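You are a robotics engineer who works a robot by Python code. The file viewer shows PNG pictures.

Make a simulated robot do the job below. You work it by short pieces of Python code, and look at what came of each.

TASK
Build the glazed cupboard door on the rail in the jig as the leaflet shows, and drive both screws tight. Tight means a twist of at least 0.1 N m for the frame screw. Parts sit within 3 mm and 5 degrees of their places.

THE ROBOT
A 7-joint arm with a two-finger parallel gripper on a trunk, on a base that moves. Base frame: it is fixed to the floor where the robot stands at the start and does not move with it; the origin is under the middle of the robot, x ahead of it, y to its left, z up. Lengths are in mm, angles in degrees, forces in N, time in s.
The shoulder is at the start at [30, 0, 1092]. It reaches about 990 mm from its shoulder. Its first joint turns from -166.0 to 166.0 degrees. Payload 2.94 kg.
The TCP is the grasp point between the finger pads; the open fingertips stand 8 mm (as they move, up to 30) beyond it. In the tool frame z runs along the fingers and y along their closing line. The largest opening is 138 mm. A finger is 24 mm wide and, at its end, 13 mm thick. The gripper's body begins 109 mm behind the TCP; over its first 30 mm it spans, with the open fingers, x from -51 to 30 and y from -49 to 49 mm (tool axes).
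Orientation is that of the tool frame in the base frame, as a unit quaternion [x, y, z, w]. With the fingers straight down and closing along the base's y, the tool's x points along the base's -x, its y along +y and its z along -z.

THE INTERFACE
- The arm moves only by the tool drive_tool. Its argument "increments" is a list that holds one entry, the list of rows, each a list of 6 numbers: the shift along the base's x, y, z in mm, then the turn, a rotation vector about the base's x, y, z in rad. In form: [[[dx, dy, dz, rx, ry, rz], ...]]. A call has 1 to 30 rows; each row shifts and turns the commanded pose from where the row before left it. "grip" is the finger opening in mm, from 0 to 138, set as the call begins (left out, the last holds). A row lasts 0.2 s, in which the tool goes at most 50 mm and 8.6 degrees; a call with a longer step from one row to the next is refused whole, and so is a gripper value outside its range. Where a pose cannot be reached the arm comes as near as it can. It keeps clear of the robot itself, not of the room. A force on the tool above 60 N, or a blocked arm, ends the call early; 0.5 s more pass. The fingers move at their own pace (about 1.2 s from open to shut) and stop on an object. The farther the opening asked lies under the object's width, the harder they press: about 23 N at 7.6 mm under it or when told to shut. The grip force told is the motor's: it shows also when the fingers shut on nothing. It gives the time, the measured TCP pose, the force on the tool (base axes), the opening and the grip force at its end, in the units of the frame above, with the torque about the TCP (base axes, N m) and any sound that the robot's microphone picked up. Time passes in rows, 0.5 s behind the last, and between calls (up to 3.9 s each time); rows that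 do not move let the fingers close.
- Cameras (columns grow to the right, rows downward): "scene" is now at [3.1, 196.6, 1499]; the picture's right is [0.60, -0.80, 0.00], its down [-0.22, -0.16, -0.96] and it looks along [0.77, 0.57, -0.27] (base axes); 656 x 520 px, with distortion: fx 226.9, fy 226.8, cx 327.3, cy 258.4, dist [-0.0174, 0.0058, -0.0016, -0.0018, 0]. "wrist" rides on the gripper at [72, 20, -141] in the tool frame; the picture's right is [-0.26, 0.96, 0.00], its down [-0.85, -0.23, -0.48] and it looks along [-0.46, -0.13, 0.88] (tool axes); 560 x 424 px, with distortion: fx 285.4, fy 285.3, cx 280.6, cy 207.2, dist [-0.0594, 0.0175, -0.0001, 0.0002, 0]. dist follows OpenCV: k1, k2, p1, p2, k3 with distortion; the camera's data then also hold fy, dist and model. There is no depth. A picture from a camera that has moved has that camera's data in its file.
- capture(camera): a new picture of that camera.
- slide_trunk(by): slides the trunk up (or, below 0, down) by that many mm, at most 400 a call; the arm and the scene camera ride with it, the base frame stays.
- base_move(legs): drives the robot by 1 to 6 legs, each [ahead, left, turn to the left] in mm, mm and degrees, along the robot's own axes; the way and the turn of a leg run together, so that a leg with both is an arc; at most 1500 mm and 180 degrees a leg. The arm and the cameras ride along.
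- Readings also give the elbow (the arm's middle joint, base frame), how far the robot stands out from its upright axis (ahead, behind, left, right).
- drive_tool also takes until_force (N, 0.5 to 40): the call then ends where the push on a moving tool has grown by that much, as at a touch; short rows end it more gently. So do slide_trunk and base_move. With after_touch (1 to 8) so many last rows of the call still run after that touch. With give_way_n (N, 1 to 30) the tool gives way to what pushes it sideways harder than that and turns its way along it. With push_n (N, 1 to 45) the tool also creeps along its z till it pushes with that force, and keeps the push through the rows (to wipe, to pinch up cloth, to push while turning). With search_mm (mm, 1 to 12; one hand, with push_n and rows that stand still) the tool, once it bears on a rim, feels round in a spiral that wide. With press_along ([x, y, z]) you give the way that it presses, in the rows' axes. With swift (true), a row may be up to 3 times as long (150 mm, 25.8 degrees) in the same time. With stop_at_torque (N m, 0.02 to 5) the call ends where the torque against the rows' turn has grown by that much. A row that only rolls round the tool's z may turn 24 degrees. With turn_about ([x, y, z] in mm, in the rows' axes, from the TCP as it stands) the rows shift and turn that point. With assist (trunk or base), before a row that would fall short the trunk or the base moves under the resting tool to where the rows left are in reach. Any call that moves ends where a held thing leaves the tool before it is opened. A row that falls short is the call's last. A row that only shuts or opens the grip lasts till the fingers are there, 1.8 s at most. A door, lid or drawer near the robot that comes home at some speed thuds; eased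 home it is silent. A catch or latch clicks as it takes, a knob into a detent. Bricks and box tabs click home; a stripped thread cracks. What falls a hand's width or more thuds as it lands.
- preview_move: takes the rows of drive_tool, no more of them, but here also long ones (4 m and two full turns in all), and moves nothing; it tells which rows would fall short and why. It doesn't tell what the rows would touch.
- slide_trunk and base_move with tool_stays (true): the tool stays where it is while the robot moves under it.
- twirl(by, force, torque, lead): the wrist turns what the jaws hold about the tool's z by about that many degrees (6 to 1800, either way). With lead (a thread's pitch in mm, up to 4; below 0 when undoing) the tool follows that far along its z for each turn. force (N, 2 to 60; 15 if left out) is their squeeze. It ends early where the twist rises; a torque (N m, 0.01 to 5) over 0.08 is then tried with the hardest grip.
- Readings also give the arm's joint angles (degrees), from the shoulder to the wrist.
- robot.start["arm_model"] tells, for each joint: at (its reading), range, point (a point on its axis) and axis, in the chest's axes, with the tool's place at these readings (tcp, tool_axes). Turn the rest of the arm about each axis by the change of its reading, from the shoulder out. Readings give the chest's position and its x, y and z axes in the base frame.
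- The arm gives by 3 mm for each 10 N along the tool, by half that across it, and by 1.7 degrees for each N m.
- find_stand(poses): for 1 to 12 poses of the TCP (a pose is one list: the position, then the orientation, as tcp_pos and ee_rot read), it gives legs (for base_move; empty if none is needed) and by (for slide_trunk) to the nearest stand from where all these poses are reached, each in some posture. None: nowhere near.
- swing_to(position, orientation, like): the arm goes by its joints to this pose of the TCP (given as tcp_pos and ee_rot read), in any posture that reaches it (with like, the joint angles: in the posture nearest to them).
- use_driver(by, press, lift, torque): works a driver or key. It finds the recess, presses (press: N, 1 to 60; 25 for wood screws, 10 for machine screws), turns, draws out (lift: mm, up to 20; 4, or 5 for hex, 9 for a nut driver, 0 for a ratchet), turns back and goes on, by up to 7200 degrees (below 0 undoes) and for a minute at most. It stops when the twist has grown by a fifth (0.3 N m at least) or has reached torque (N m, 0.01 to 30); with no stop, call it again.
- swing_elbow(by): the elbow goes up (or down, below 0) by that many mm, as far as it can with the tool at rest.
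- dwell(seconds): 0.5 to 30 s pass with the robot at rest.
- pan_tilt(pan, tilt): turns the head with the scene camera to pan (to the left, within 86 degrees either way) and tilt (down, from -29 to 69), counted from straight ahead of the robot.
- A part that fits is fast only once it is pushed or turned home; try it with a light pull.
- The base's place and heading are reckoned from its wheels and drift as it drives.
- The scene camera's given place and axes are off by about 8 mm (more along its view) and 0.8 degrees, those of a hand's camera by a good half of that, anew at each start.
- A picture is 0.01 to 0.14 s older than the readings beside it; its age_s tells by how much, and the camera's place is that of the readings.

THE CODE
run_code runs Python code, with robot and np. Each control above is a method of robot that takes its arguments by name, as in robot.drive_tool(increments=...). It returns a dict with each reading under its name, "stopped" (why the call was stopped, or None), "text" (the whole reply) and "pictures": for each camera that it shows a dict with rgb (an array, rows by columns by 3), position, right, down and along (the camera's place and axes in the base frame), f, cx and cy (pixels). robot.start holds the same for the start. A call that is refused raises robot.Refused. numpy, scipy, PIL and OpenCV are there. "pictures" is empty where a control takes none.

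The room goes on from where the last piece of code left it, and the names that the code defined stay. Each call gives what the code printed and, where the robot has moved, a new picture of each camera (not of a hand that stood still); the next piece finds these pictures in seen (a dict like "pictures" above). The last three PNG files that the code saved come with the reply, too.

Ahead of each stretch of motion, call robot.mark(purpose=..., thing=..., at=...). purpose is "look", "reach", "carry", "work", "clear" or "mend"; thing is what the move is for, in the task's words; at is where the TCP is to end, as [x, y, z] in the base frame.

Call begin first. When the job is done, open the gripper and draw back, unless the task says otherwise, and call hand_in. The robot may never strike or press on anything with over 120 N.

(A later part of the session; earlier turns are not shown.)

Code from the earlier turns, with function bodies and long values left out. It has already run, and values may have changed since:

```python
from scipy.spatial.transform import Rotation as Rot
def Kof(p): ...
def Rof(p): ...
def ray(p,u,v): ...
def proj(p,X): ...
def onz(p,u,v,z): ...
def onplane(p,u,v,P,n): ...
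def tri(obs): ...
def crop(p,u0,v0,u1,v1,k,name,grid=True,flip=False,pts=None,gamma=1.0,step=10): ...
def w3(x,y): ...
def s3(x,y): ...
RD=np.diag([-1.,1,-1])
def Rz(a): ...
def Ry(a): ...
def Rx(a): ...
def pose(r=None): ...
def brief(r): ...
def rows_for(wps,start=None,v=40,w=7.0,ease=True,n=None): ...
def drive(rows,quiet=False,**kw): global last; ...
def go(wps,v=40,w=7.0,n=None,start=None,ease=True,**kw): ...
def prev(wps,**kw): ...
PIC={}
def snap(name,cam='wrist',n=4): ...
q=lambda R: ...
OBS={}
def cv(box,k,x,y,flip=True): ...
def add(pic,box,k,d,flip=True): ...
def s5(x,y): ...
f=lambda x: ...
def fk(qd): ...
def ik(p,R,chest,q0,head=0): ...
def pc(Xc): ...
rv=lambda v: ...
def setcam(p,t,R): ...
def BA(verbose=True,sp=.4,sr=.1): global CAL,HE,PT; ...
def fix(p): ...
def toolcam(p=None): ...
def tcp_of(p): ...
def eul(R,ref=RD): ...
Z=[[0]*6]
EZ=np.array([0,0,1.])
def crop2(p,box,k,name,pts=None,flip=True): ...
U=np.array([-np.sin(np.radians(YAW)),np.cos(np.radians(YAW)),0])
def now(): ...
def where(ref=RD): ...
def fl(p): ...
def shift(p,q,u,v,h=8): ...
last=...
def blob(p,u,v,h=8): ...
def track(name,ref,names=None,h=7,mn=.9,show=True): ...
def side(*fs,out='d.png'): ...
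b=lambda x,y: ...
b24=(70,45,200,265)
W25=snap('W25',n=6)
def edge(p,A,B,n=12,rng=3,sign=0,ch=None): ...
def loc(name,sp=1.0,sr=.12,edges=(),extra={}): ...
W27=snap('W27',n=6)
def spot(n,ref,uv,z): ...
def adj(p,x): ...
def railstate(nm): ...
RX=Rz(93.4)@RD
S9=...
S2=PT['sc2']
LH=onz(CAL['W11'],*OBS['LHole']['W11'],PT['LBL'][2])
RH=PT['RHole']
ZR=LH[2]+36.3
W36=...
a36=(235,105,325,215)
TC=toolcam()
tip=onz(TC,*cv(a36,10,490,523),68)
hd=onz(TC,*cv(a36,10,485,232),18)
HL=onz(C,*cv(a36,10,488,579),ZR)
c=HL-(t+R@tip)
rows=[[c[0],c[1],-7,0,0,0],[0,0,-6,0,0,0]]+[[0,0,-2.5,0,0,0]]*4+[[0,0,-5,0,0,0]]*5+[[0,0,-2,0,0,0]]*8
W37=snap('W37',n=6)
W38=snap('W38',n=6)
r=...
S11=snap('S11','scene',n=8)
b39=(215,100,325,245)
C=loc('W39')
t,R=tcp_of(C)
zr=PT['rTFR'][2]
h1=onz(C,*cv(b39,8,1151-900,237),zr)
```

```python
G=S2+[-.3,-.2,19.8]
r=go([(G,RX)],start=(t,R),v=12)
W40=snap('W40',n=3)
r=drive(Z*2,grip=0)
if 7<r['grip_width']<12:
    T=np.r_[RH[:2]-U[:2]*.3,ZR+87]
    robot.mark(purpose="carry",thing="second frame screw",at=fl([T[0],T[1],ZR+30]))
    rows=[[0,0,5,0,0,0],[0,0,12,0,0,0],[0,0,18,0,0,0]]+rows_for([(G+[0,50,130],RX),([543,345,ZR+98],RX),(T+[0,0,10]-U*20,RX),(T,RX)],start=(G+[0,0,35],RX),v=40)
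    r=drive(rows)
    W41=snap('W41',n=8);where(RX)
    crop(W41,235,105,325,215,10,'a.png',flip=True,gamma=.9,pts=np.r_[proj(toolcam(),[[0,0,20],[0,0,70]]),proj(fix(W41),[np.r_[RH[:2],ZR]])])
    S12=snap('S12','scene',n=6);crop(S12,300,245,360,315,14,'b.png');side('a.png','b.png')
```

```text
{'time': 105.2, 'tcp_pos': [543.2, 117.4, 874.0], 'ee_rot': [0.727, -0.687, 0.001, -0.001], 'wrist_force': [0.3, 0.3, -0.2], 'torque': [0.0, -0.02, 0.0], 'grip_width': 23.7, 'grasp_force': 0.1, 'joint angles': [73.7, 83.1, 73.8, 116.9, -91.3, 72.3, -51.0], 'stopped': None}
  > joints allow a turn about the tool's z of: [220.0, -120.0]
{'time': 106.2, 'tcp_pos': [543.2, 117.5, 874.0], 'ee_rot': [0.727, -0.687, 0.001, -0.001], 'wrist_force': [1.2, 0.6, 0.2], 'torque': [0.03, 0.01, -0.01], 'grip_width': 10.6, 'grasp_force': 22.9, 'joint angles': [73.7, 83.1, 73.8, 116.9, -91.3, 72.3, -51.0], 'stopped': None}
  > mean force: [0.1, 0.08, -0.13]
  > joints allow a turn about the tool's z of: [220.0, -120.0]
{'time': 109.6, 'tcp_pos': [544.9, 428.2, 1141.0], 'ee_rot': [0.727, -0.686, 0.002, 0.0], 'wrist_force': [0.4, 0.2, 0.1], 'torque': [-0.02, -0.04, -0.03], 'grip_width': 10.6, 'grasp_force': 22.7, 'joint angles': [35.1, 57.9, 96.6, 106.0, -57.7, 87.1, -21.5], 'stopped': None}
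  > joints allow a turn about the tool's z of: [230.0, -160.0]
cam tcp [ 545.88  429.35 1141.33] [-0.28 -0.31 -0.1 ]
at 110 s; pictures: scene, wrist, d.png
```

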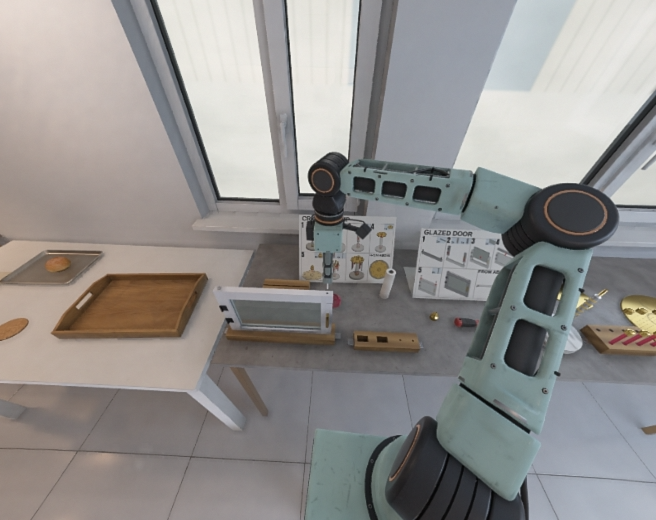

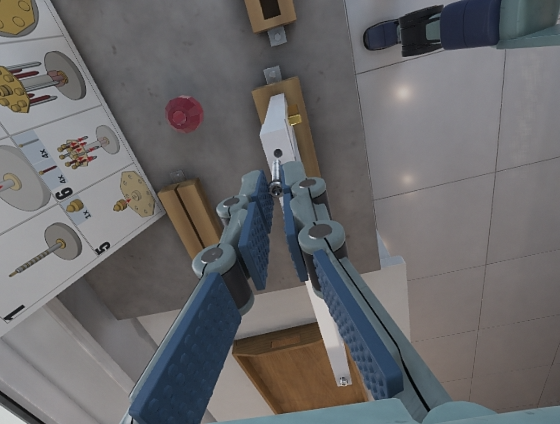

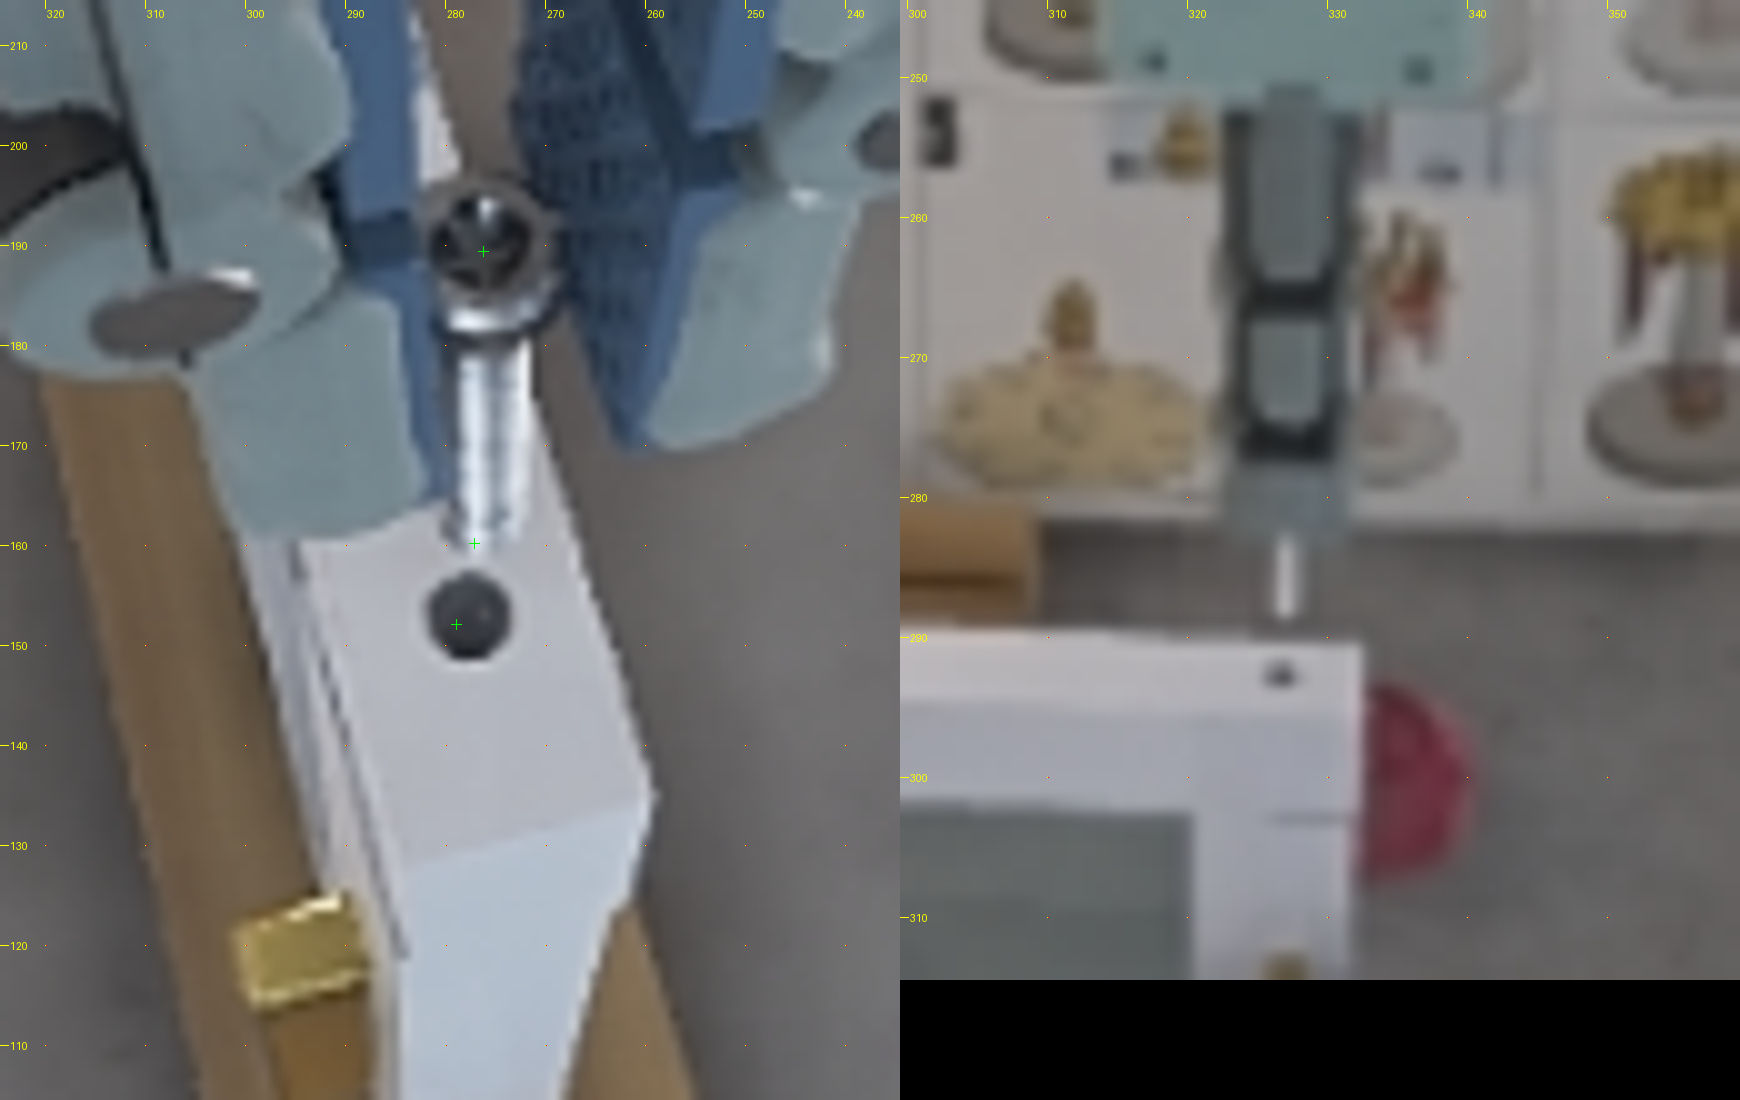

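```python
track('W41','W28',['grTFR'],mn=.8)
crop(W41,230,10,320,125,10,'a.png',flip=True,gamma=.8,pts=proj(fix(W41),[PT[n] for n in ['jTFR','jTBR','jTab','rTab','rTFL','rTBL']]))
C=fix(W41);t,R=tcp_of(C)
tip=onz(TC,*cv(a36,10,483,523),70);HR=onz(C,*cv(a36,10,468,616),ZR);print(tip,t+R@tip,HR,HR-RH)
c=HR-(t+R@tip)+[-.3,.2,0];print(c)
rows=[[c[0],c[1],-7,0,0,0],[0,0,-7,0,0,0]]+[[0,0,-2.5,0,0,0]]*4+[[0,0,-5,0,0,0]]*5+[[0,0,-1.8,0,0,0]]*6
r=drive([list(map(float,x)) for x in rows],until_force=4)
W42=snap('W42',n=6);t,R=where(RX);print('head top above rail',t[2]-20-ZR,'slip',shift(W41,W42,276,190,6))
crop(W42,235,125,325,235,10,'b.png',flip=True,gamma=.9,pts=proj(fix(W42),[HR]));side('a.png','b.png')
```

```text
W41 {'grTFR': ([-2.25, -3.5], 0.86)} lost []
[-1.38 -1.05 70.  ] [ 547.23  430.45 1071.33] [ 546.27  429.86 1051.8 ] [ 1.02  0.51 36.35]
[ -1.26  -0.39 -19.53]
{'time': 114.0, 'tcp_pos': [544.0, 429.0, 1080.3], 'ee_rot': [0.727, -0.686, 0.002, 0.0], 'wrist_force': [-0.1, 1.2, -0.7], 'torque': [0.05, 0.04, -0.01], 'grip_width': 10.6, 'grasp_force': 22.9, 'joint angles': [34.4, 61.3, 90.9, 110.9, -62.9, 80.9, -18.9], 'stopped': "stopped in row 17: the force on the tool changed by as much as was asked; the commanded pose now lies on the row's line, as far along as the tool got"}
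  > joints allow a turn about the tool's z of: [230.0, -160.0]
  > stopped in row 17: the force on the tool changed by as much as was asked; the commanded pose now lies on the row's line, as far along as the tool got
cam tcp [ 542.96  429.39 1079.97] [ 0.05 -0.02 -0.02]
head top above rail 8.170594515034736 slip [-0.04 -0.1 ]
at 114 s; pictures: scene, wrist, d.png
```

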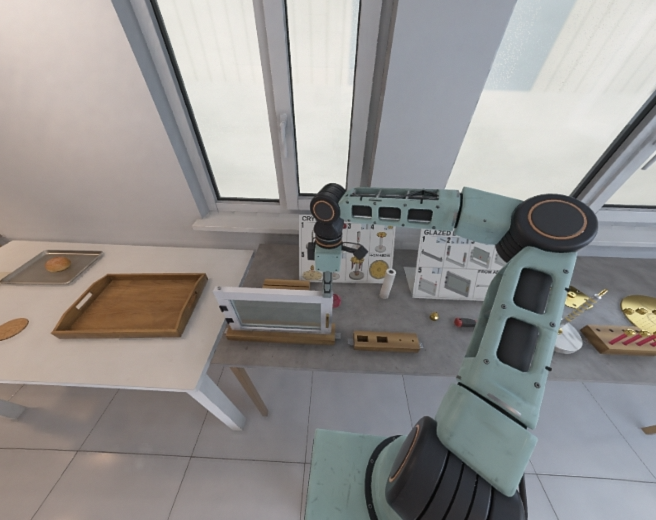

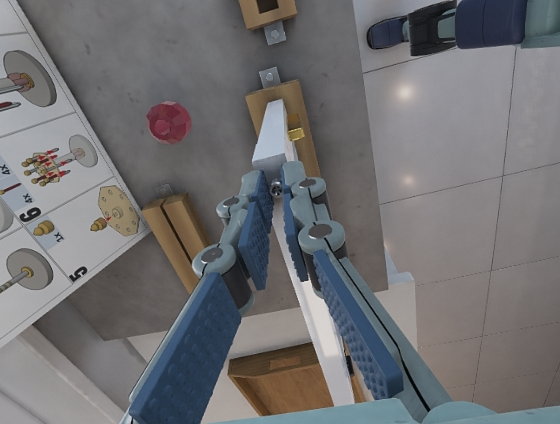

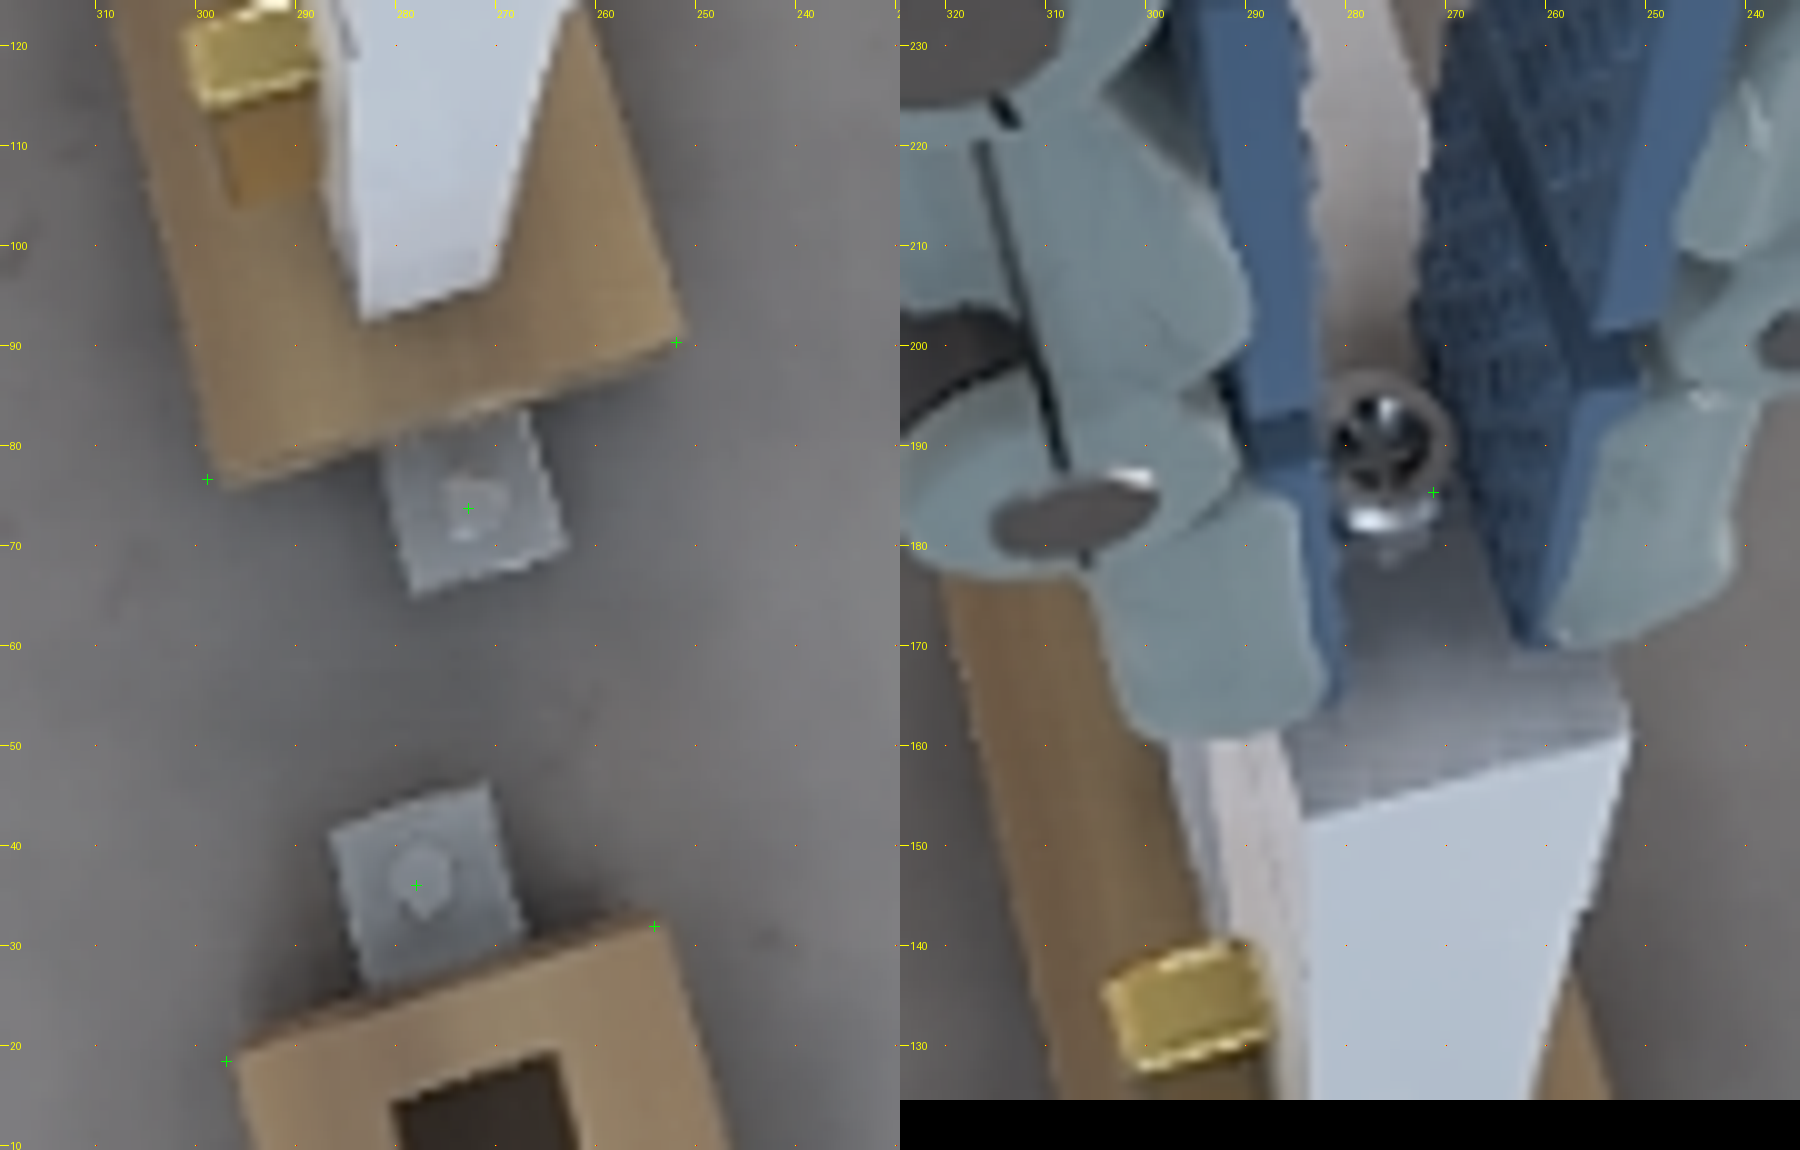

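```python
OBS['grTFR'].pop('W41')
C=CAL['W24']
# handle silhouette pairs in W24 -> axis and radius
pairs=[((835,165),(1020,112)),((850,195),(1030,135)),((880,280),(1068,215)),((915,365),(1103,300)),((950,435),(1124,375)),((990,498),(1138,452)),((1020,595),(1184,555))]
tipP=PT['drvTip'];print(tipP,PT['drvBlk'],PT['drvHole'],PT['rBFR'],PT['fin'])
ZT=PT['rBFR'][2]
for a,b_ in pairs:
    o,d1=ray(C,*cv(b24,6,a[0]-700,a[1]));_,d2=ray(C,*cv(b24,6,b_[0]-700,b_[1]));dm=(d1+d2);dm/=np.linalg.norm(dm);X=o+dm*(ZT+16-o[2])/dm[2]
    n1=np.cross(d1,[0,1,0]);n2=np.cross(d2,[0,1,0]);print(X,abs((X-o)@n1)/np.linalg.norm(n1)+abs((X-o)@n2)/np.linalg.norm(n2))
print('shaft root',[onz(C,*cv(b24,6,1122-700,607),ZT+h) for h in(12,14,16)], 'butt',onz(C,*cv(b24,6,905-700,78),ZT+18))
chest=np.array(last['chest position']);q0=last['joint angles']
RN=Rz(-90)@RD
for n,p,R in [('mid',[600,100,1000],RD),('pick',[651,-115,833],Rx(-20)@RN),('mid',[600,0,1000],Rx(25)@RN),('stand',[544,105,975],Rz(-10)@Rx(67)@RN),('vert',[544,116,990],Rz(-10)@RN),('R',[545,429,1250],RD),('L',[525,753,1250],RD)]:
    qq,e,el=ik(p,R,chest,q0);print(n,qq.round(),round(e,1),el.round());q0=qq
```

```text
[ 657.21 -272.69  807.54] [ 655.29 -257.65  810.35] [650.91 -83.48 831.36] [514.88  94.9  801.05] [667.18   5.87 840.09]
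[647.97 -80.64 817.05] 33.43528317910214
[648.36 -86.36 817.05] 32.86254179253572
[ 648.61 -103.54  817.05] 33.81714113659824
[ 648.92 -120.59  817.05] 33.179992246739715
[ 648.94 -134.57  817.05] 30.230783880341747
[ 649.   -147.66  817.05] 25.05339127258772
[ 648.88 -165.74  817.05] 26.57685792646891
shaft root [array([ 652.96, -171.22,  813.05]), array([ 651.72, -171.43,  815.05]), array([ 650.47, -171.64,  817.05])] butt [647.38 -68.46 819.05]
mid [ 67.  59.  71. 105. -62.  66.  27.] 0.0 [ 294.  -21. 1397.]
pick [ 56.  76.  47.  78. -85.  58. 110.] 0.0 [ 359.  -26. 1285.]
mid [ 77.  77.  78.  79. -49.  82.  86.] 0.0 [ 253.  -81. 1294.]
stand [ 92. 100.  79.  89. -31.  78.  83.] 0.0 [ 159. -101. 1154.]
vert [ 75.  63.  79. 117. -69.  69. 135.] 0.0 [ 256.  -50. 1378.]
R [ 34.  55. 106.  94. -53. 101.  69.] 0.0 [ 399.  121. 1434.]
L [-34.  62.  86.  34. -71. 111.  70.] 0.0 [ 386.  460. 1386.]
at 114 s; pictures: none, as the robot has not moved
```

```python
robot.mark(purpose="clear",thing="second frame screw",at=fl(t+[0,0,25]))
r=drive([[0,0,0,0,0,0],[0,0,1.5,0,0,0],[0,0,2.5,0,0,0]],grip=24)
W43=snap('W43',n=6);t,R=where(RX)
crop(W43,235,125,325,235,8,'a.png',flip=True,gamma=.9)
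RK=Rx(-20)@RN;GK=np.array([648.6,-99.2,833.5])
wps=[(t+[0,0,22],R),(t+[5,-75,25],Rz(70)@RD),([585,150,1040],RD),([630,-50,965],Rx(-12)@Rz(-70)@RD),(GK+[0,0,75],RK)]
prev(wps,start=(t,R),w=8.3)
if r['grip_width']>18:
    robot.mark(purpose="reach",thing="screwdriver",at=fl(GK))
    r=go(wps,start=(t,R),w=8.3,grip=54)
    W44=snap('W44',n=6);where(RK)
    crop(W44,200,70,370,310,5,'b.png',flip=True,gamma=.8,pts=proj(fix(W44),[PT[n] for n in ['drvTip','drvBlk','drvHole']]+[[648.6,-105,817.5]]));side('a.png','b.png')
```

```text
{'time': 115.2, 'tcp_pos': [542.8, 429.1, 1082.8], 'ee_rot': [0.727, -0.687, 0.002, -0.001], 'wrist_force': [0.4, 0.4, 0.1], 'torque': [-0.03, -0.01, -0.02], 'grip_width': 23.7, 'grasp_force': 0.1, 'joint angles': [34.7, 61.0, 91.3, 110.8, -62.5, 81.1, -19.1], 'stopped': None}
  > joints allow a turn about the tool's z of: [230.0, -160.0]
cam tcp [ 543.87  429.3  1084.24] [-0.15 -0.14  0.03]
every row is in reach
{'time': 120.4, 'tcp_pos': [648.8, -99.7, 907.7], 'ee_rot': [0.698, 0.694, -0.121, 0.124], 'wrist_force': [-0.8, 0.6, -0.2], 'torque': [-0.01, 0.01, 0.02], 'grip_width': 53.9, 'grasp_force': 0.1, 'joint angles': [54.3, 63.8, 43.8, 84.1, -74.8, 57.2, 109.0], 'stopped': None}
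  > joints allow a turn about the tool's z of: [140.0, -280.0]
cam tcp [648.07 -99.69 906.74] [-0.03 -0.18 -0.28]
at 120 s; pictures: scene, wrist, d.png
```

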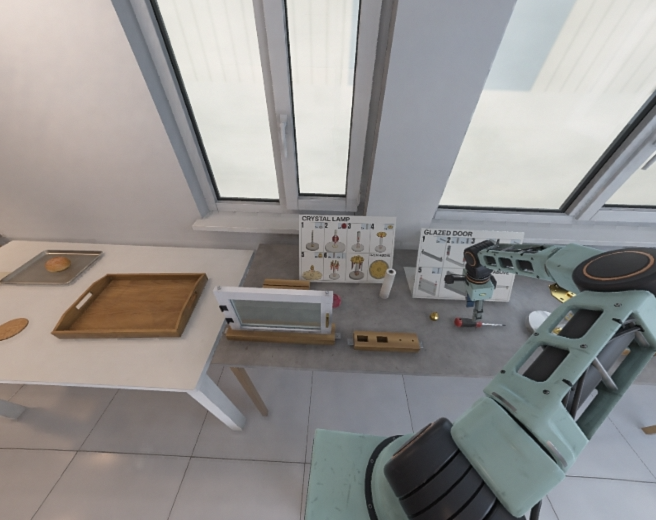

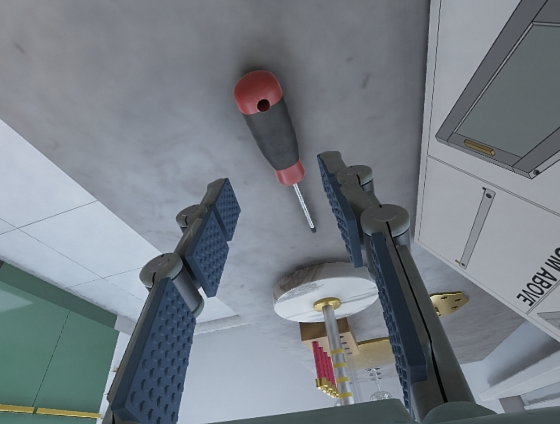

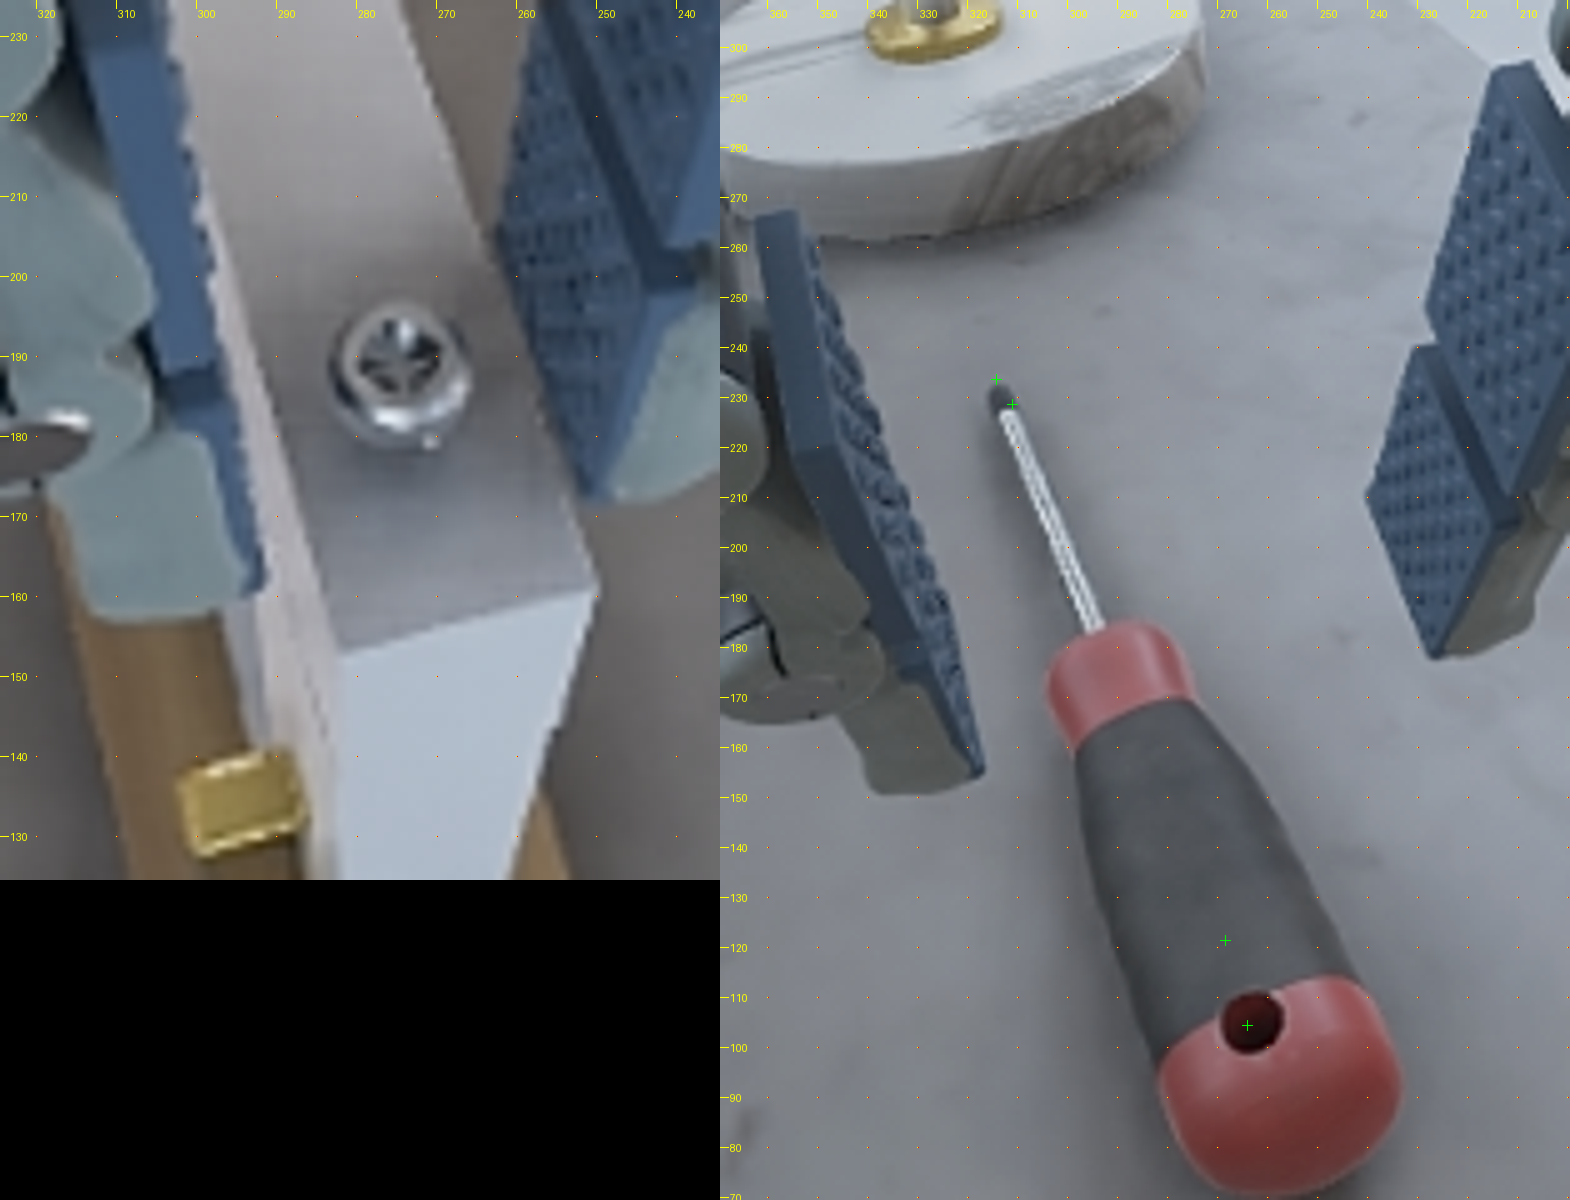

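```python
b44=(200,70,370,310)
add('W44',b44,5,dict(drvTip=(998-720,388),drvBlk=(1006-720,412),drvHole=(1252-720,1022)))
add('W27',(85,280,150,375),11,dict(drvTip=(566,958),drvBlk=(475,762)))
add('W25',(125,240,175,310),14,dict(drvTip=(1237-715,858),drvBlk=(1160-715,655)))
BA(False,sp=1.1,sr=.12)
for n in('drvTip','drvBlk','drvHole','rBFR','rTFR','sc2'): print(n,PT[n])
def axis_from(lines):
    ns=[];os_=[]
    for C,a,b_ in lines:
        o,d1=ray(C,*a);_,d2=ray(C,*b_);n=np.cross(d1,d2);ns.append(n/np.linalg.norm(n));os_.append(o)
    return np.array(ns),np.array([n@o for n,o in zip(ns,os_)])
A_,b_=axis_from([(CAL['W44'],cv(b44,5,1006-720,412),cv(b44,5,(1158+1368)/2-720,(1070+992)/2)),(CAL['W24'],cv(b24,6,1326-700,1136),cv(b24,6,(850+1030)/2-700,165))])
for y in(-80,-105,-171,-258,-272): print(y,np.linalg.solve(np.r_[A_,[[0,1,0]]],np.r_[b_,y]))
t,R=tcp_of(CAL['W44']);print(t,eul(R,RK))
```

```text
he [ 2.02 -2.16 11.2  -0.62  0.1  -0.05] sd [0.19 1.03 1.45 0.07 0.06 0.05] g [[ 1.83  3.24 -0.3 ]] fw 11.73 {30.3: [0.2, 27.3], 49.3: [0.3, 27.5], 63.7: [0.3, 26.9], 138: [0.1, 6.7]} rms 0.22
{('grBFL', 'W17'): [-1.2, 0.3]}
drvTip [ 657.78 -273.04  805.18]
drvBlk [ 656.37 -257.95  807.84]
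drvHole [650.33 -83.27 831.44]
rBFR [514.51  95.12 801.21]
rTFR [514.75  95.38 829.41]
sc2 [543.44 116.77 853.82]
-80 [647.25 -80.   818.48]
-105 [ 648.61 -105.    816.83]
-171 [ 652.21 -171.    812.48]
-258 [ 656.96 -258.    806.75]
-272 [ 657.72 -272.    805.83]
[648.13 -99.25 906.98] [-0.06 -0.18 -0.31]
at 120 s; pictures: none, as the robot has not moved
```

```python
RK=Rz(3.1)@Rx(-20)@RN;DP=np.array([648.7,-105,817]);GK=DP-RK[:,2]*17
r=go([(GK+[0,0,45],RK),(GK,RK)],start=(t,R),v=18)
W45=snap('W45',n=4);where(RK)
r=drive(Z,grip=0)
W46=snap('W46',n=6);tK,RKm=where(RK)
crop(W45,200,90,370,340,4,'a.png',flip=True,gamma=.8,pts=proj(fix(W45),[PT[n] for n in ['drvTip','drvBlk','drvHole']]+[DP]))
crop(W46,200,90,370,340,4,'b.png',flip=True,gamma=.8,pts=proj(fix(W46),[PT[n] for n in ['drvTip','drvBlk','drvHole']]+[DP]));side('a.png','b.png')
```

```text
{'time': 122.0, 'tcp_pos': [649.2, -99.7, 833.7], 'ee_rot': [0.677, 0.715, -0.118, 0.127], 'wrist_force': [-0.7, -0.2, -0.4], 'torque': [0.0, -0.03, 0.02], 'grip_width': 53.9, 'grasp_force': 0.1, 'joint angles': [52.2, 70.9, 39.5, 82.0, -80.8, 51.4, 110.4], 'stopped': None}
  > joints allow a turn about the tool's z of: [60.0, -280.0]
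cam tcp [ 648.16 -100.41  834.03] [-0.16 -0.16  0.27]
{'time': 122.8, 'tcp_pos': [649.1, -99.6, 833.7], 'ee_rot': [0.677, 0.715, -0.118, 0.127], 'wrist_force': [-0.2, -0.8, 0.1], 'torque': [-0.01, -0.01, 0.01], 'grip_width': 33.6, 'grasp_force': 22.5, 'joint angles': [52.2, 70.9, 39.5, 82.0, -80.8, 51.4, 110.4], 'stopped': None}
  > mean force: [0.0, 0.19, 0.11]
  > joints allow a turn about the tool's z of: [60.0, -280.0]
cam tcp [ 647.96 -100.32  834.04] [-0.16 -0.16  0.27]
at 123 s; pictures: scene, wrist, d.png
```

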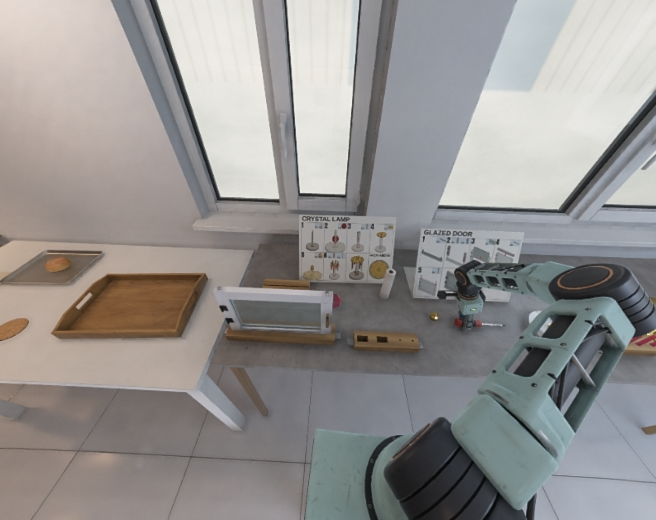

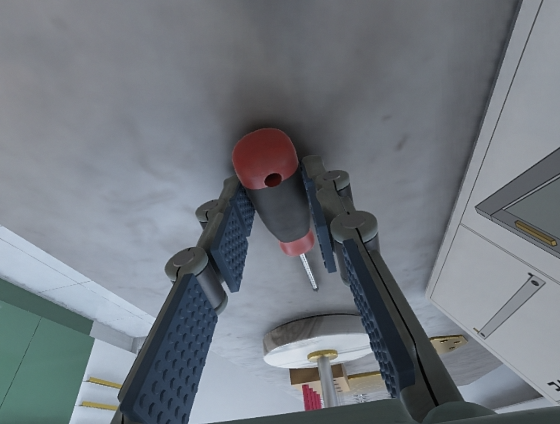

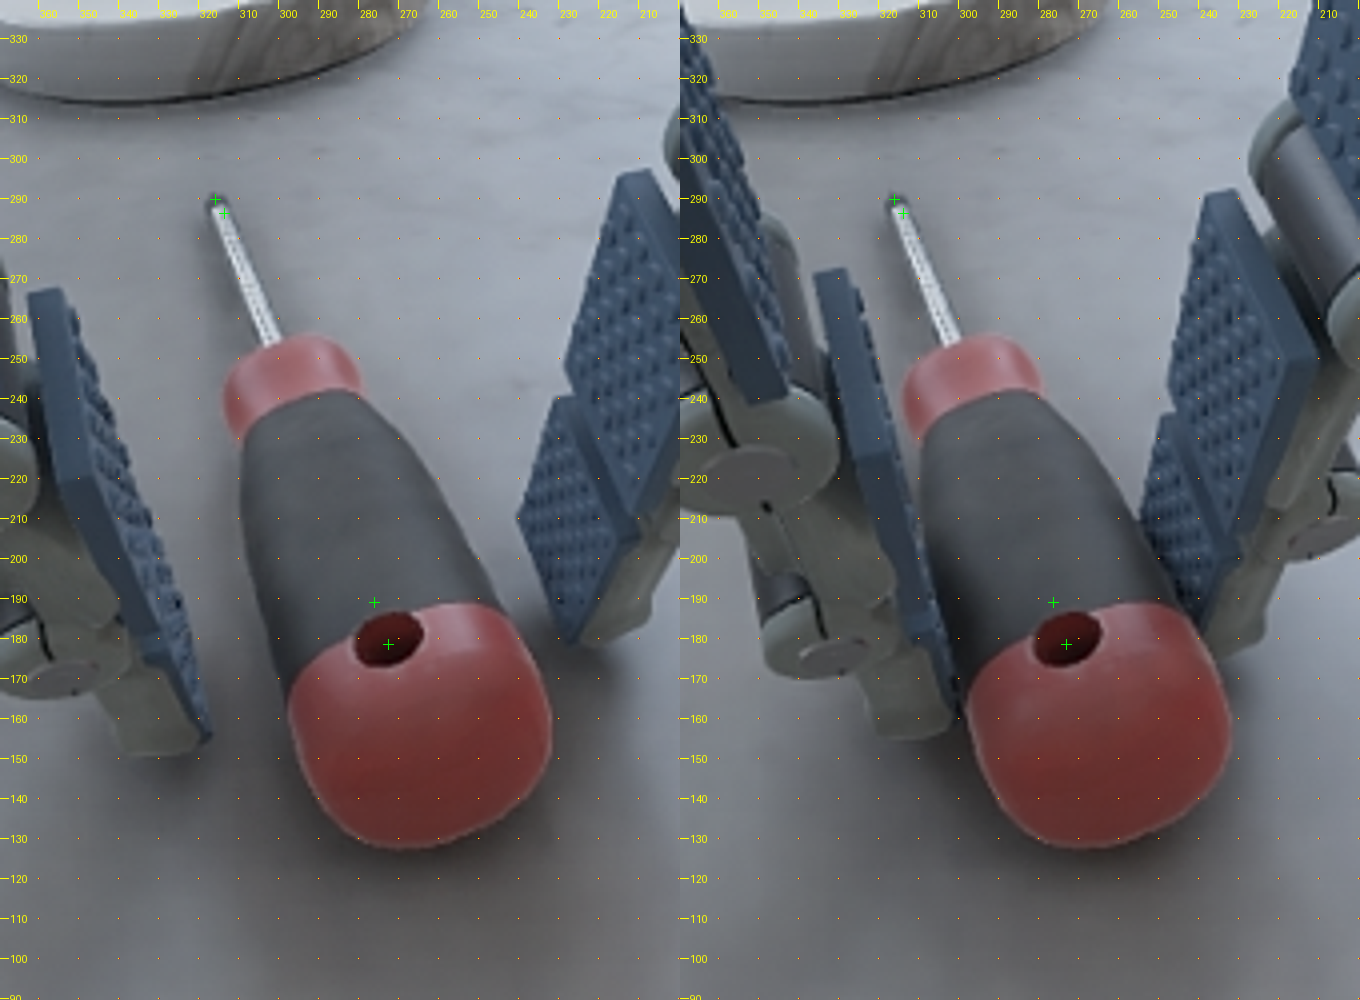

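```python
TC=toolcam()
tipT=RKm.T@(PT['drvTip']+[0,0,.4]-tK);axT=RKm.T@(np.array([657.7,-272,805.8])-[647.25,-80,818.2]);axT/=np.linalg.norm(axT);print(tipT,axT,tipT-axT*168)
def align(R,aT,aW=-EZ):
    a=R@aT;v=np.cross(a,aW);return rv(v/np.linalg.norm(v)*np.arctan2(np.linalg.norm(v),a@aW))@R
RS=align(Rz(-8)@Rx(66)@RN,axT)
H2=np.r_[PT['sc2'][:2],PT['rTFR'][2]]
def slerp(A,B,f): return rv(Rot.from_matrix(B@A.T).as_rotvec()*f)@A
def at_tip(P,R,tT=None): return (np.array(P,float)-R@(tipT if tT is None else tT),R)
wps=[(tK+[0,0,35],RKm),at_tip([625,-190,860],slerp(RKm,RS,.25)),at_tip([585,-75,865],slerp(RKm,RS,.55)),at_tip([552,60,858],slerp(RKm,RS,.88)),at_tip(H2+[0,0,12],RS)]
for p,_ in wps: print(p)
prev(wps,start=(tK,RKm))
robot.mark(purpose="carry",thing="screwdriver",at=fl(wps[-1][0]-[0,0,35]))
r=go(wps,start=(tK,RKm),v=30,w=6.5)
W47=snap('W47',n=8);t,R=where(RS)
crop(W47,240,170,380,370,6,'a.png',flip=True,gamma=.8,pts=np.r_[proj(fix(W47),[PT['rTFR'],PT['rTBR'],H2,h1,PT['rTFL'],PT['rTBL']]),proj(TC,[tipT])])
S13=snap('S13','scene',n=6);crop(S13,385,290,445,360,14,'b.png');side('a.png','b.png')
```

```text
[-152.58   -0.43   86.36] [-0.91 -0.    0.4 ] [ 1.06  0.35 18.41]
[ 647.96 -100.32  869.04]
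[620.54 -39.57 949.96]
[ 584.07   21.13 1011.62]
[ 550.56   74.58 1032.71]
[ 540.66   99.73 1015.89]
every row is in reach
{'time': 126.5, 'tcp_pos': [542.4, 100.5, 1016.5], 'ee_rot': [0.631, 0.551, 0.413, -0.357], 'wrist_force': [-0.2, -0.2, -1.3], 'torque': [0.06, 0.02, -0.01], 'grip_width': 33.6, 'grasp_force': 22.6, 'joint angles': [90.1, 88.7, 73.6, 89.8, -19.9, 77.1, 77.3], 'stopped': None}
  > joints allow a turn about the tool's z of: [150.0, -270.0]
cam tcp [ 542.43  100.69 1017.3 ] [ 0.08 -0.13  0.06]
at 126 s; pictures: scene, wrist, d.png
```

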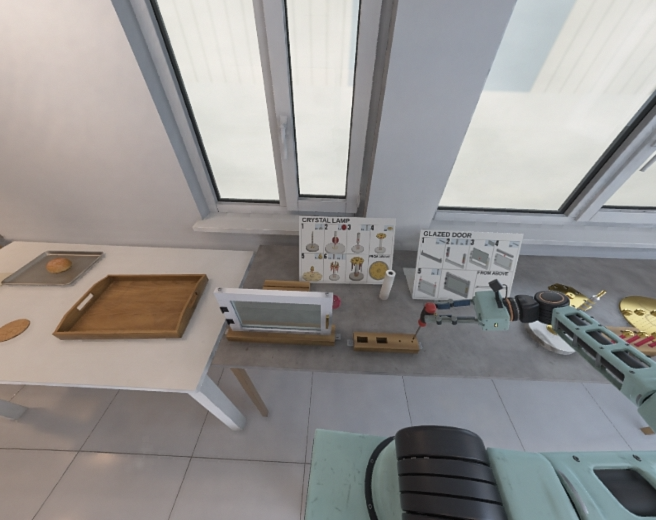

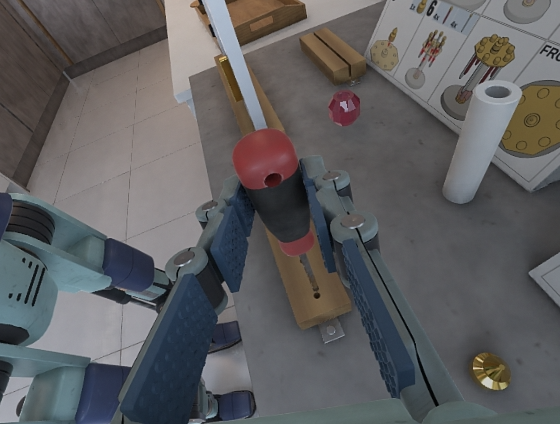

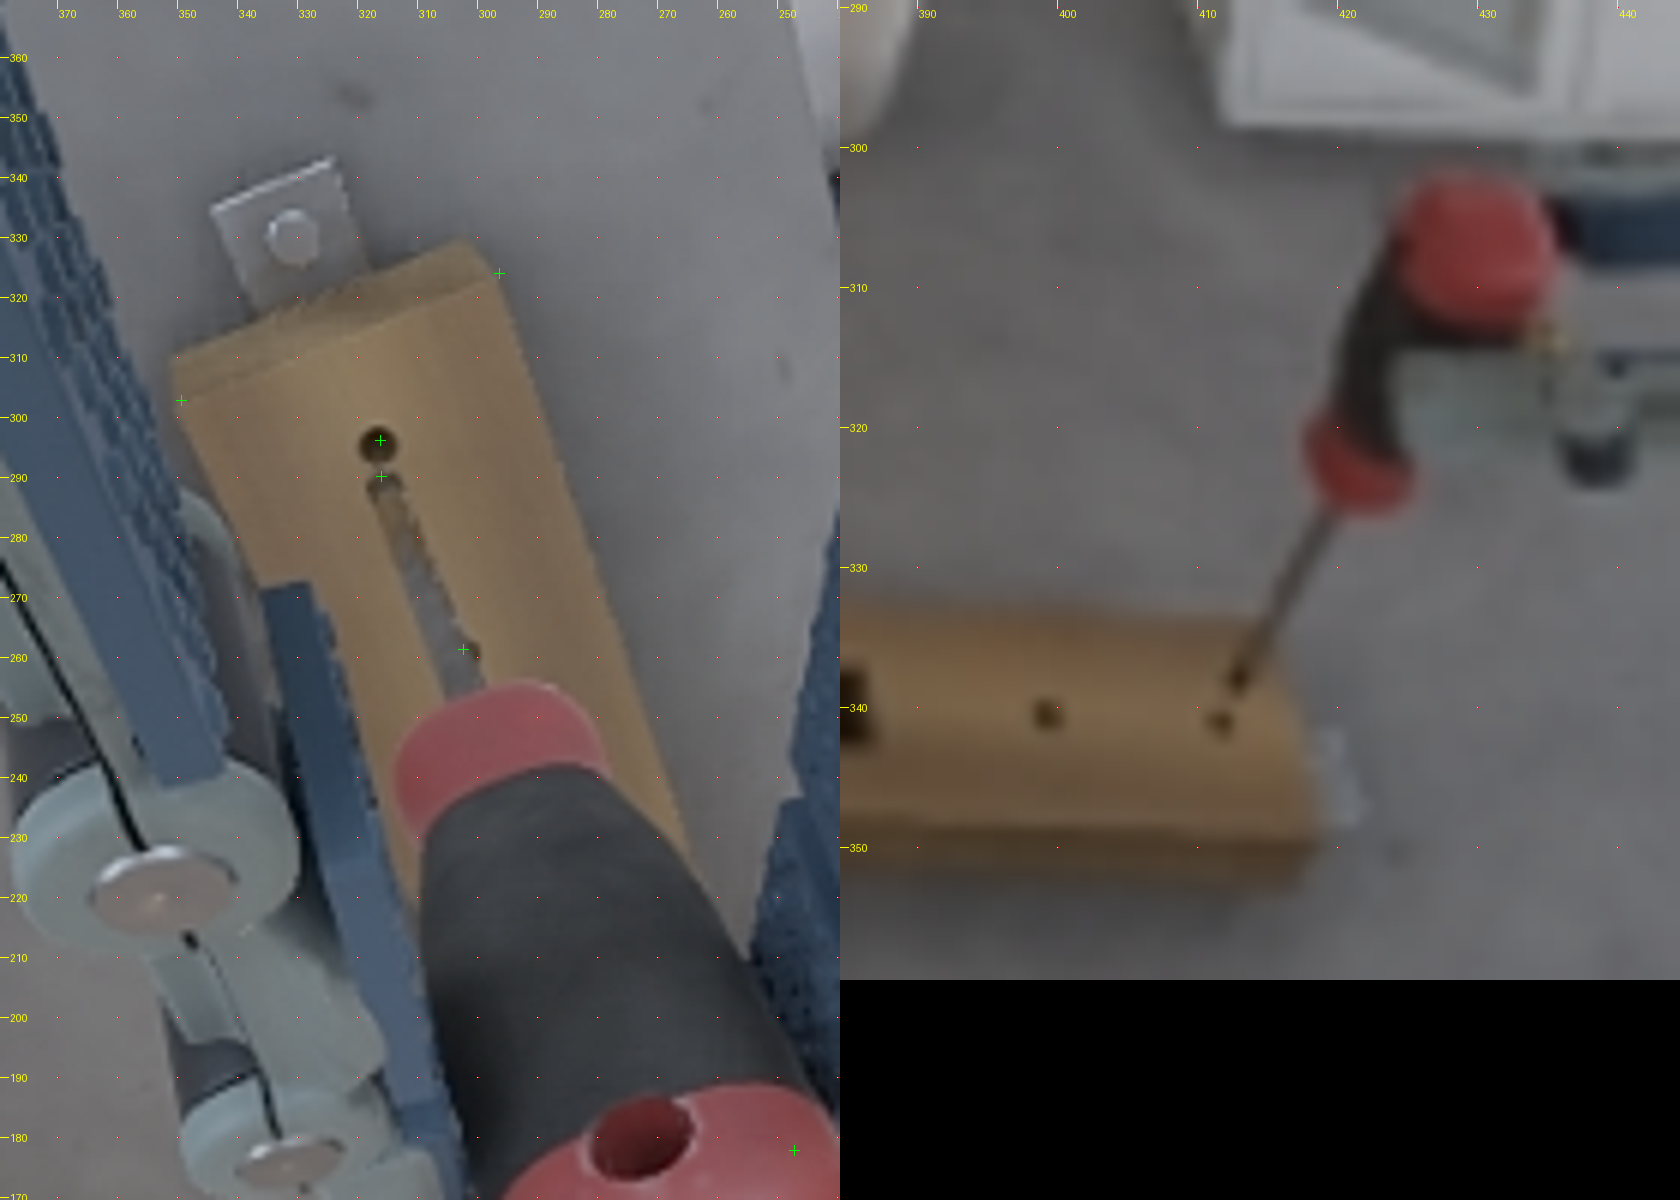

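```python
a47=(240,170,380,370);C=fix(W47)
hh=onz(C,*blob(W47,*cv(a47,6,378,445),4),H2[2]);hh2=onz(C,*cv(a47,6,378,445),H2[2]);tw=t+R@tipT;tw2=onz(C,*cv(a47,6,383,480),tw[2]);print(hh,hh2,tw,tw2)
c=hh2-(tw+tw2)/2;print(c)
rows=[[c[0],c[1],-5,0,0,0],[0,0,-5,0,0,0]]+[[0,0,-2,0,0,0]]*5+[[0,0,-3.5,0,0,0]]*3+[[0,0,-2,0,0,0]]*7
r=drive([list(map(float,x)) for x in rows],until_force=4)
W48=snap('W48',n=6);t,R=where(RS);print('tip',t+R@tipT-H2,'slip',shift(W47,W48,273,180,8),shift(W47,W48,297,247,8))
crop(W48,240,170,380,370,5,'a.png',flip=True,gamma=.8)
S14=snap('S14','scene',n=6);crop(S14,385,290,445,360,14,'b.png');side('a.png','b.png')
```

```text
[544.16 117.65 829.41] [544.12 117.38 829.41] [545.6  117.98 842.85] [545.5  118.67 842.85]
[ -1.43  -0.94 -13.44]
{'time': 129.9, 'tcp_pos': [540.1, 98.7, 981.7], 'ee_rot': [0.631, 0.55, 0.415, -0.357], 'wrist_force': [-0.7, -0.4, -0.2], 'torque': [0.02, -0.03, 0.0], 'grip_width': 33.6, 'grasp_force': 22.5, 'joint angles': [89.3, 90.9, 70.5, 88.0, -20.9, 76.3, 74.1], 'stopped': "stopped in row 15: the force on the tool changed by as much as was asked; the commanded pose now lies on the row's line, as far along as the tool got"}
  > joints allow a turn about the tool's z of: [150.0, -260.0]
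  > stopped in row 15: the force on the tool changed by as much as was asked; the commanded pose now lies on the row's line, as far along as the tool got
cam tcp [539.06  98.9  980.36] [-0.06 -0.1   0.07]
tip [ -1.32  -1.01 -23.54] slip [-0.03  0.16] [-1.15  0.45]
at 130 s; pictures: scene, wrist, d.png
```

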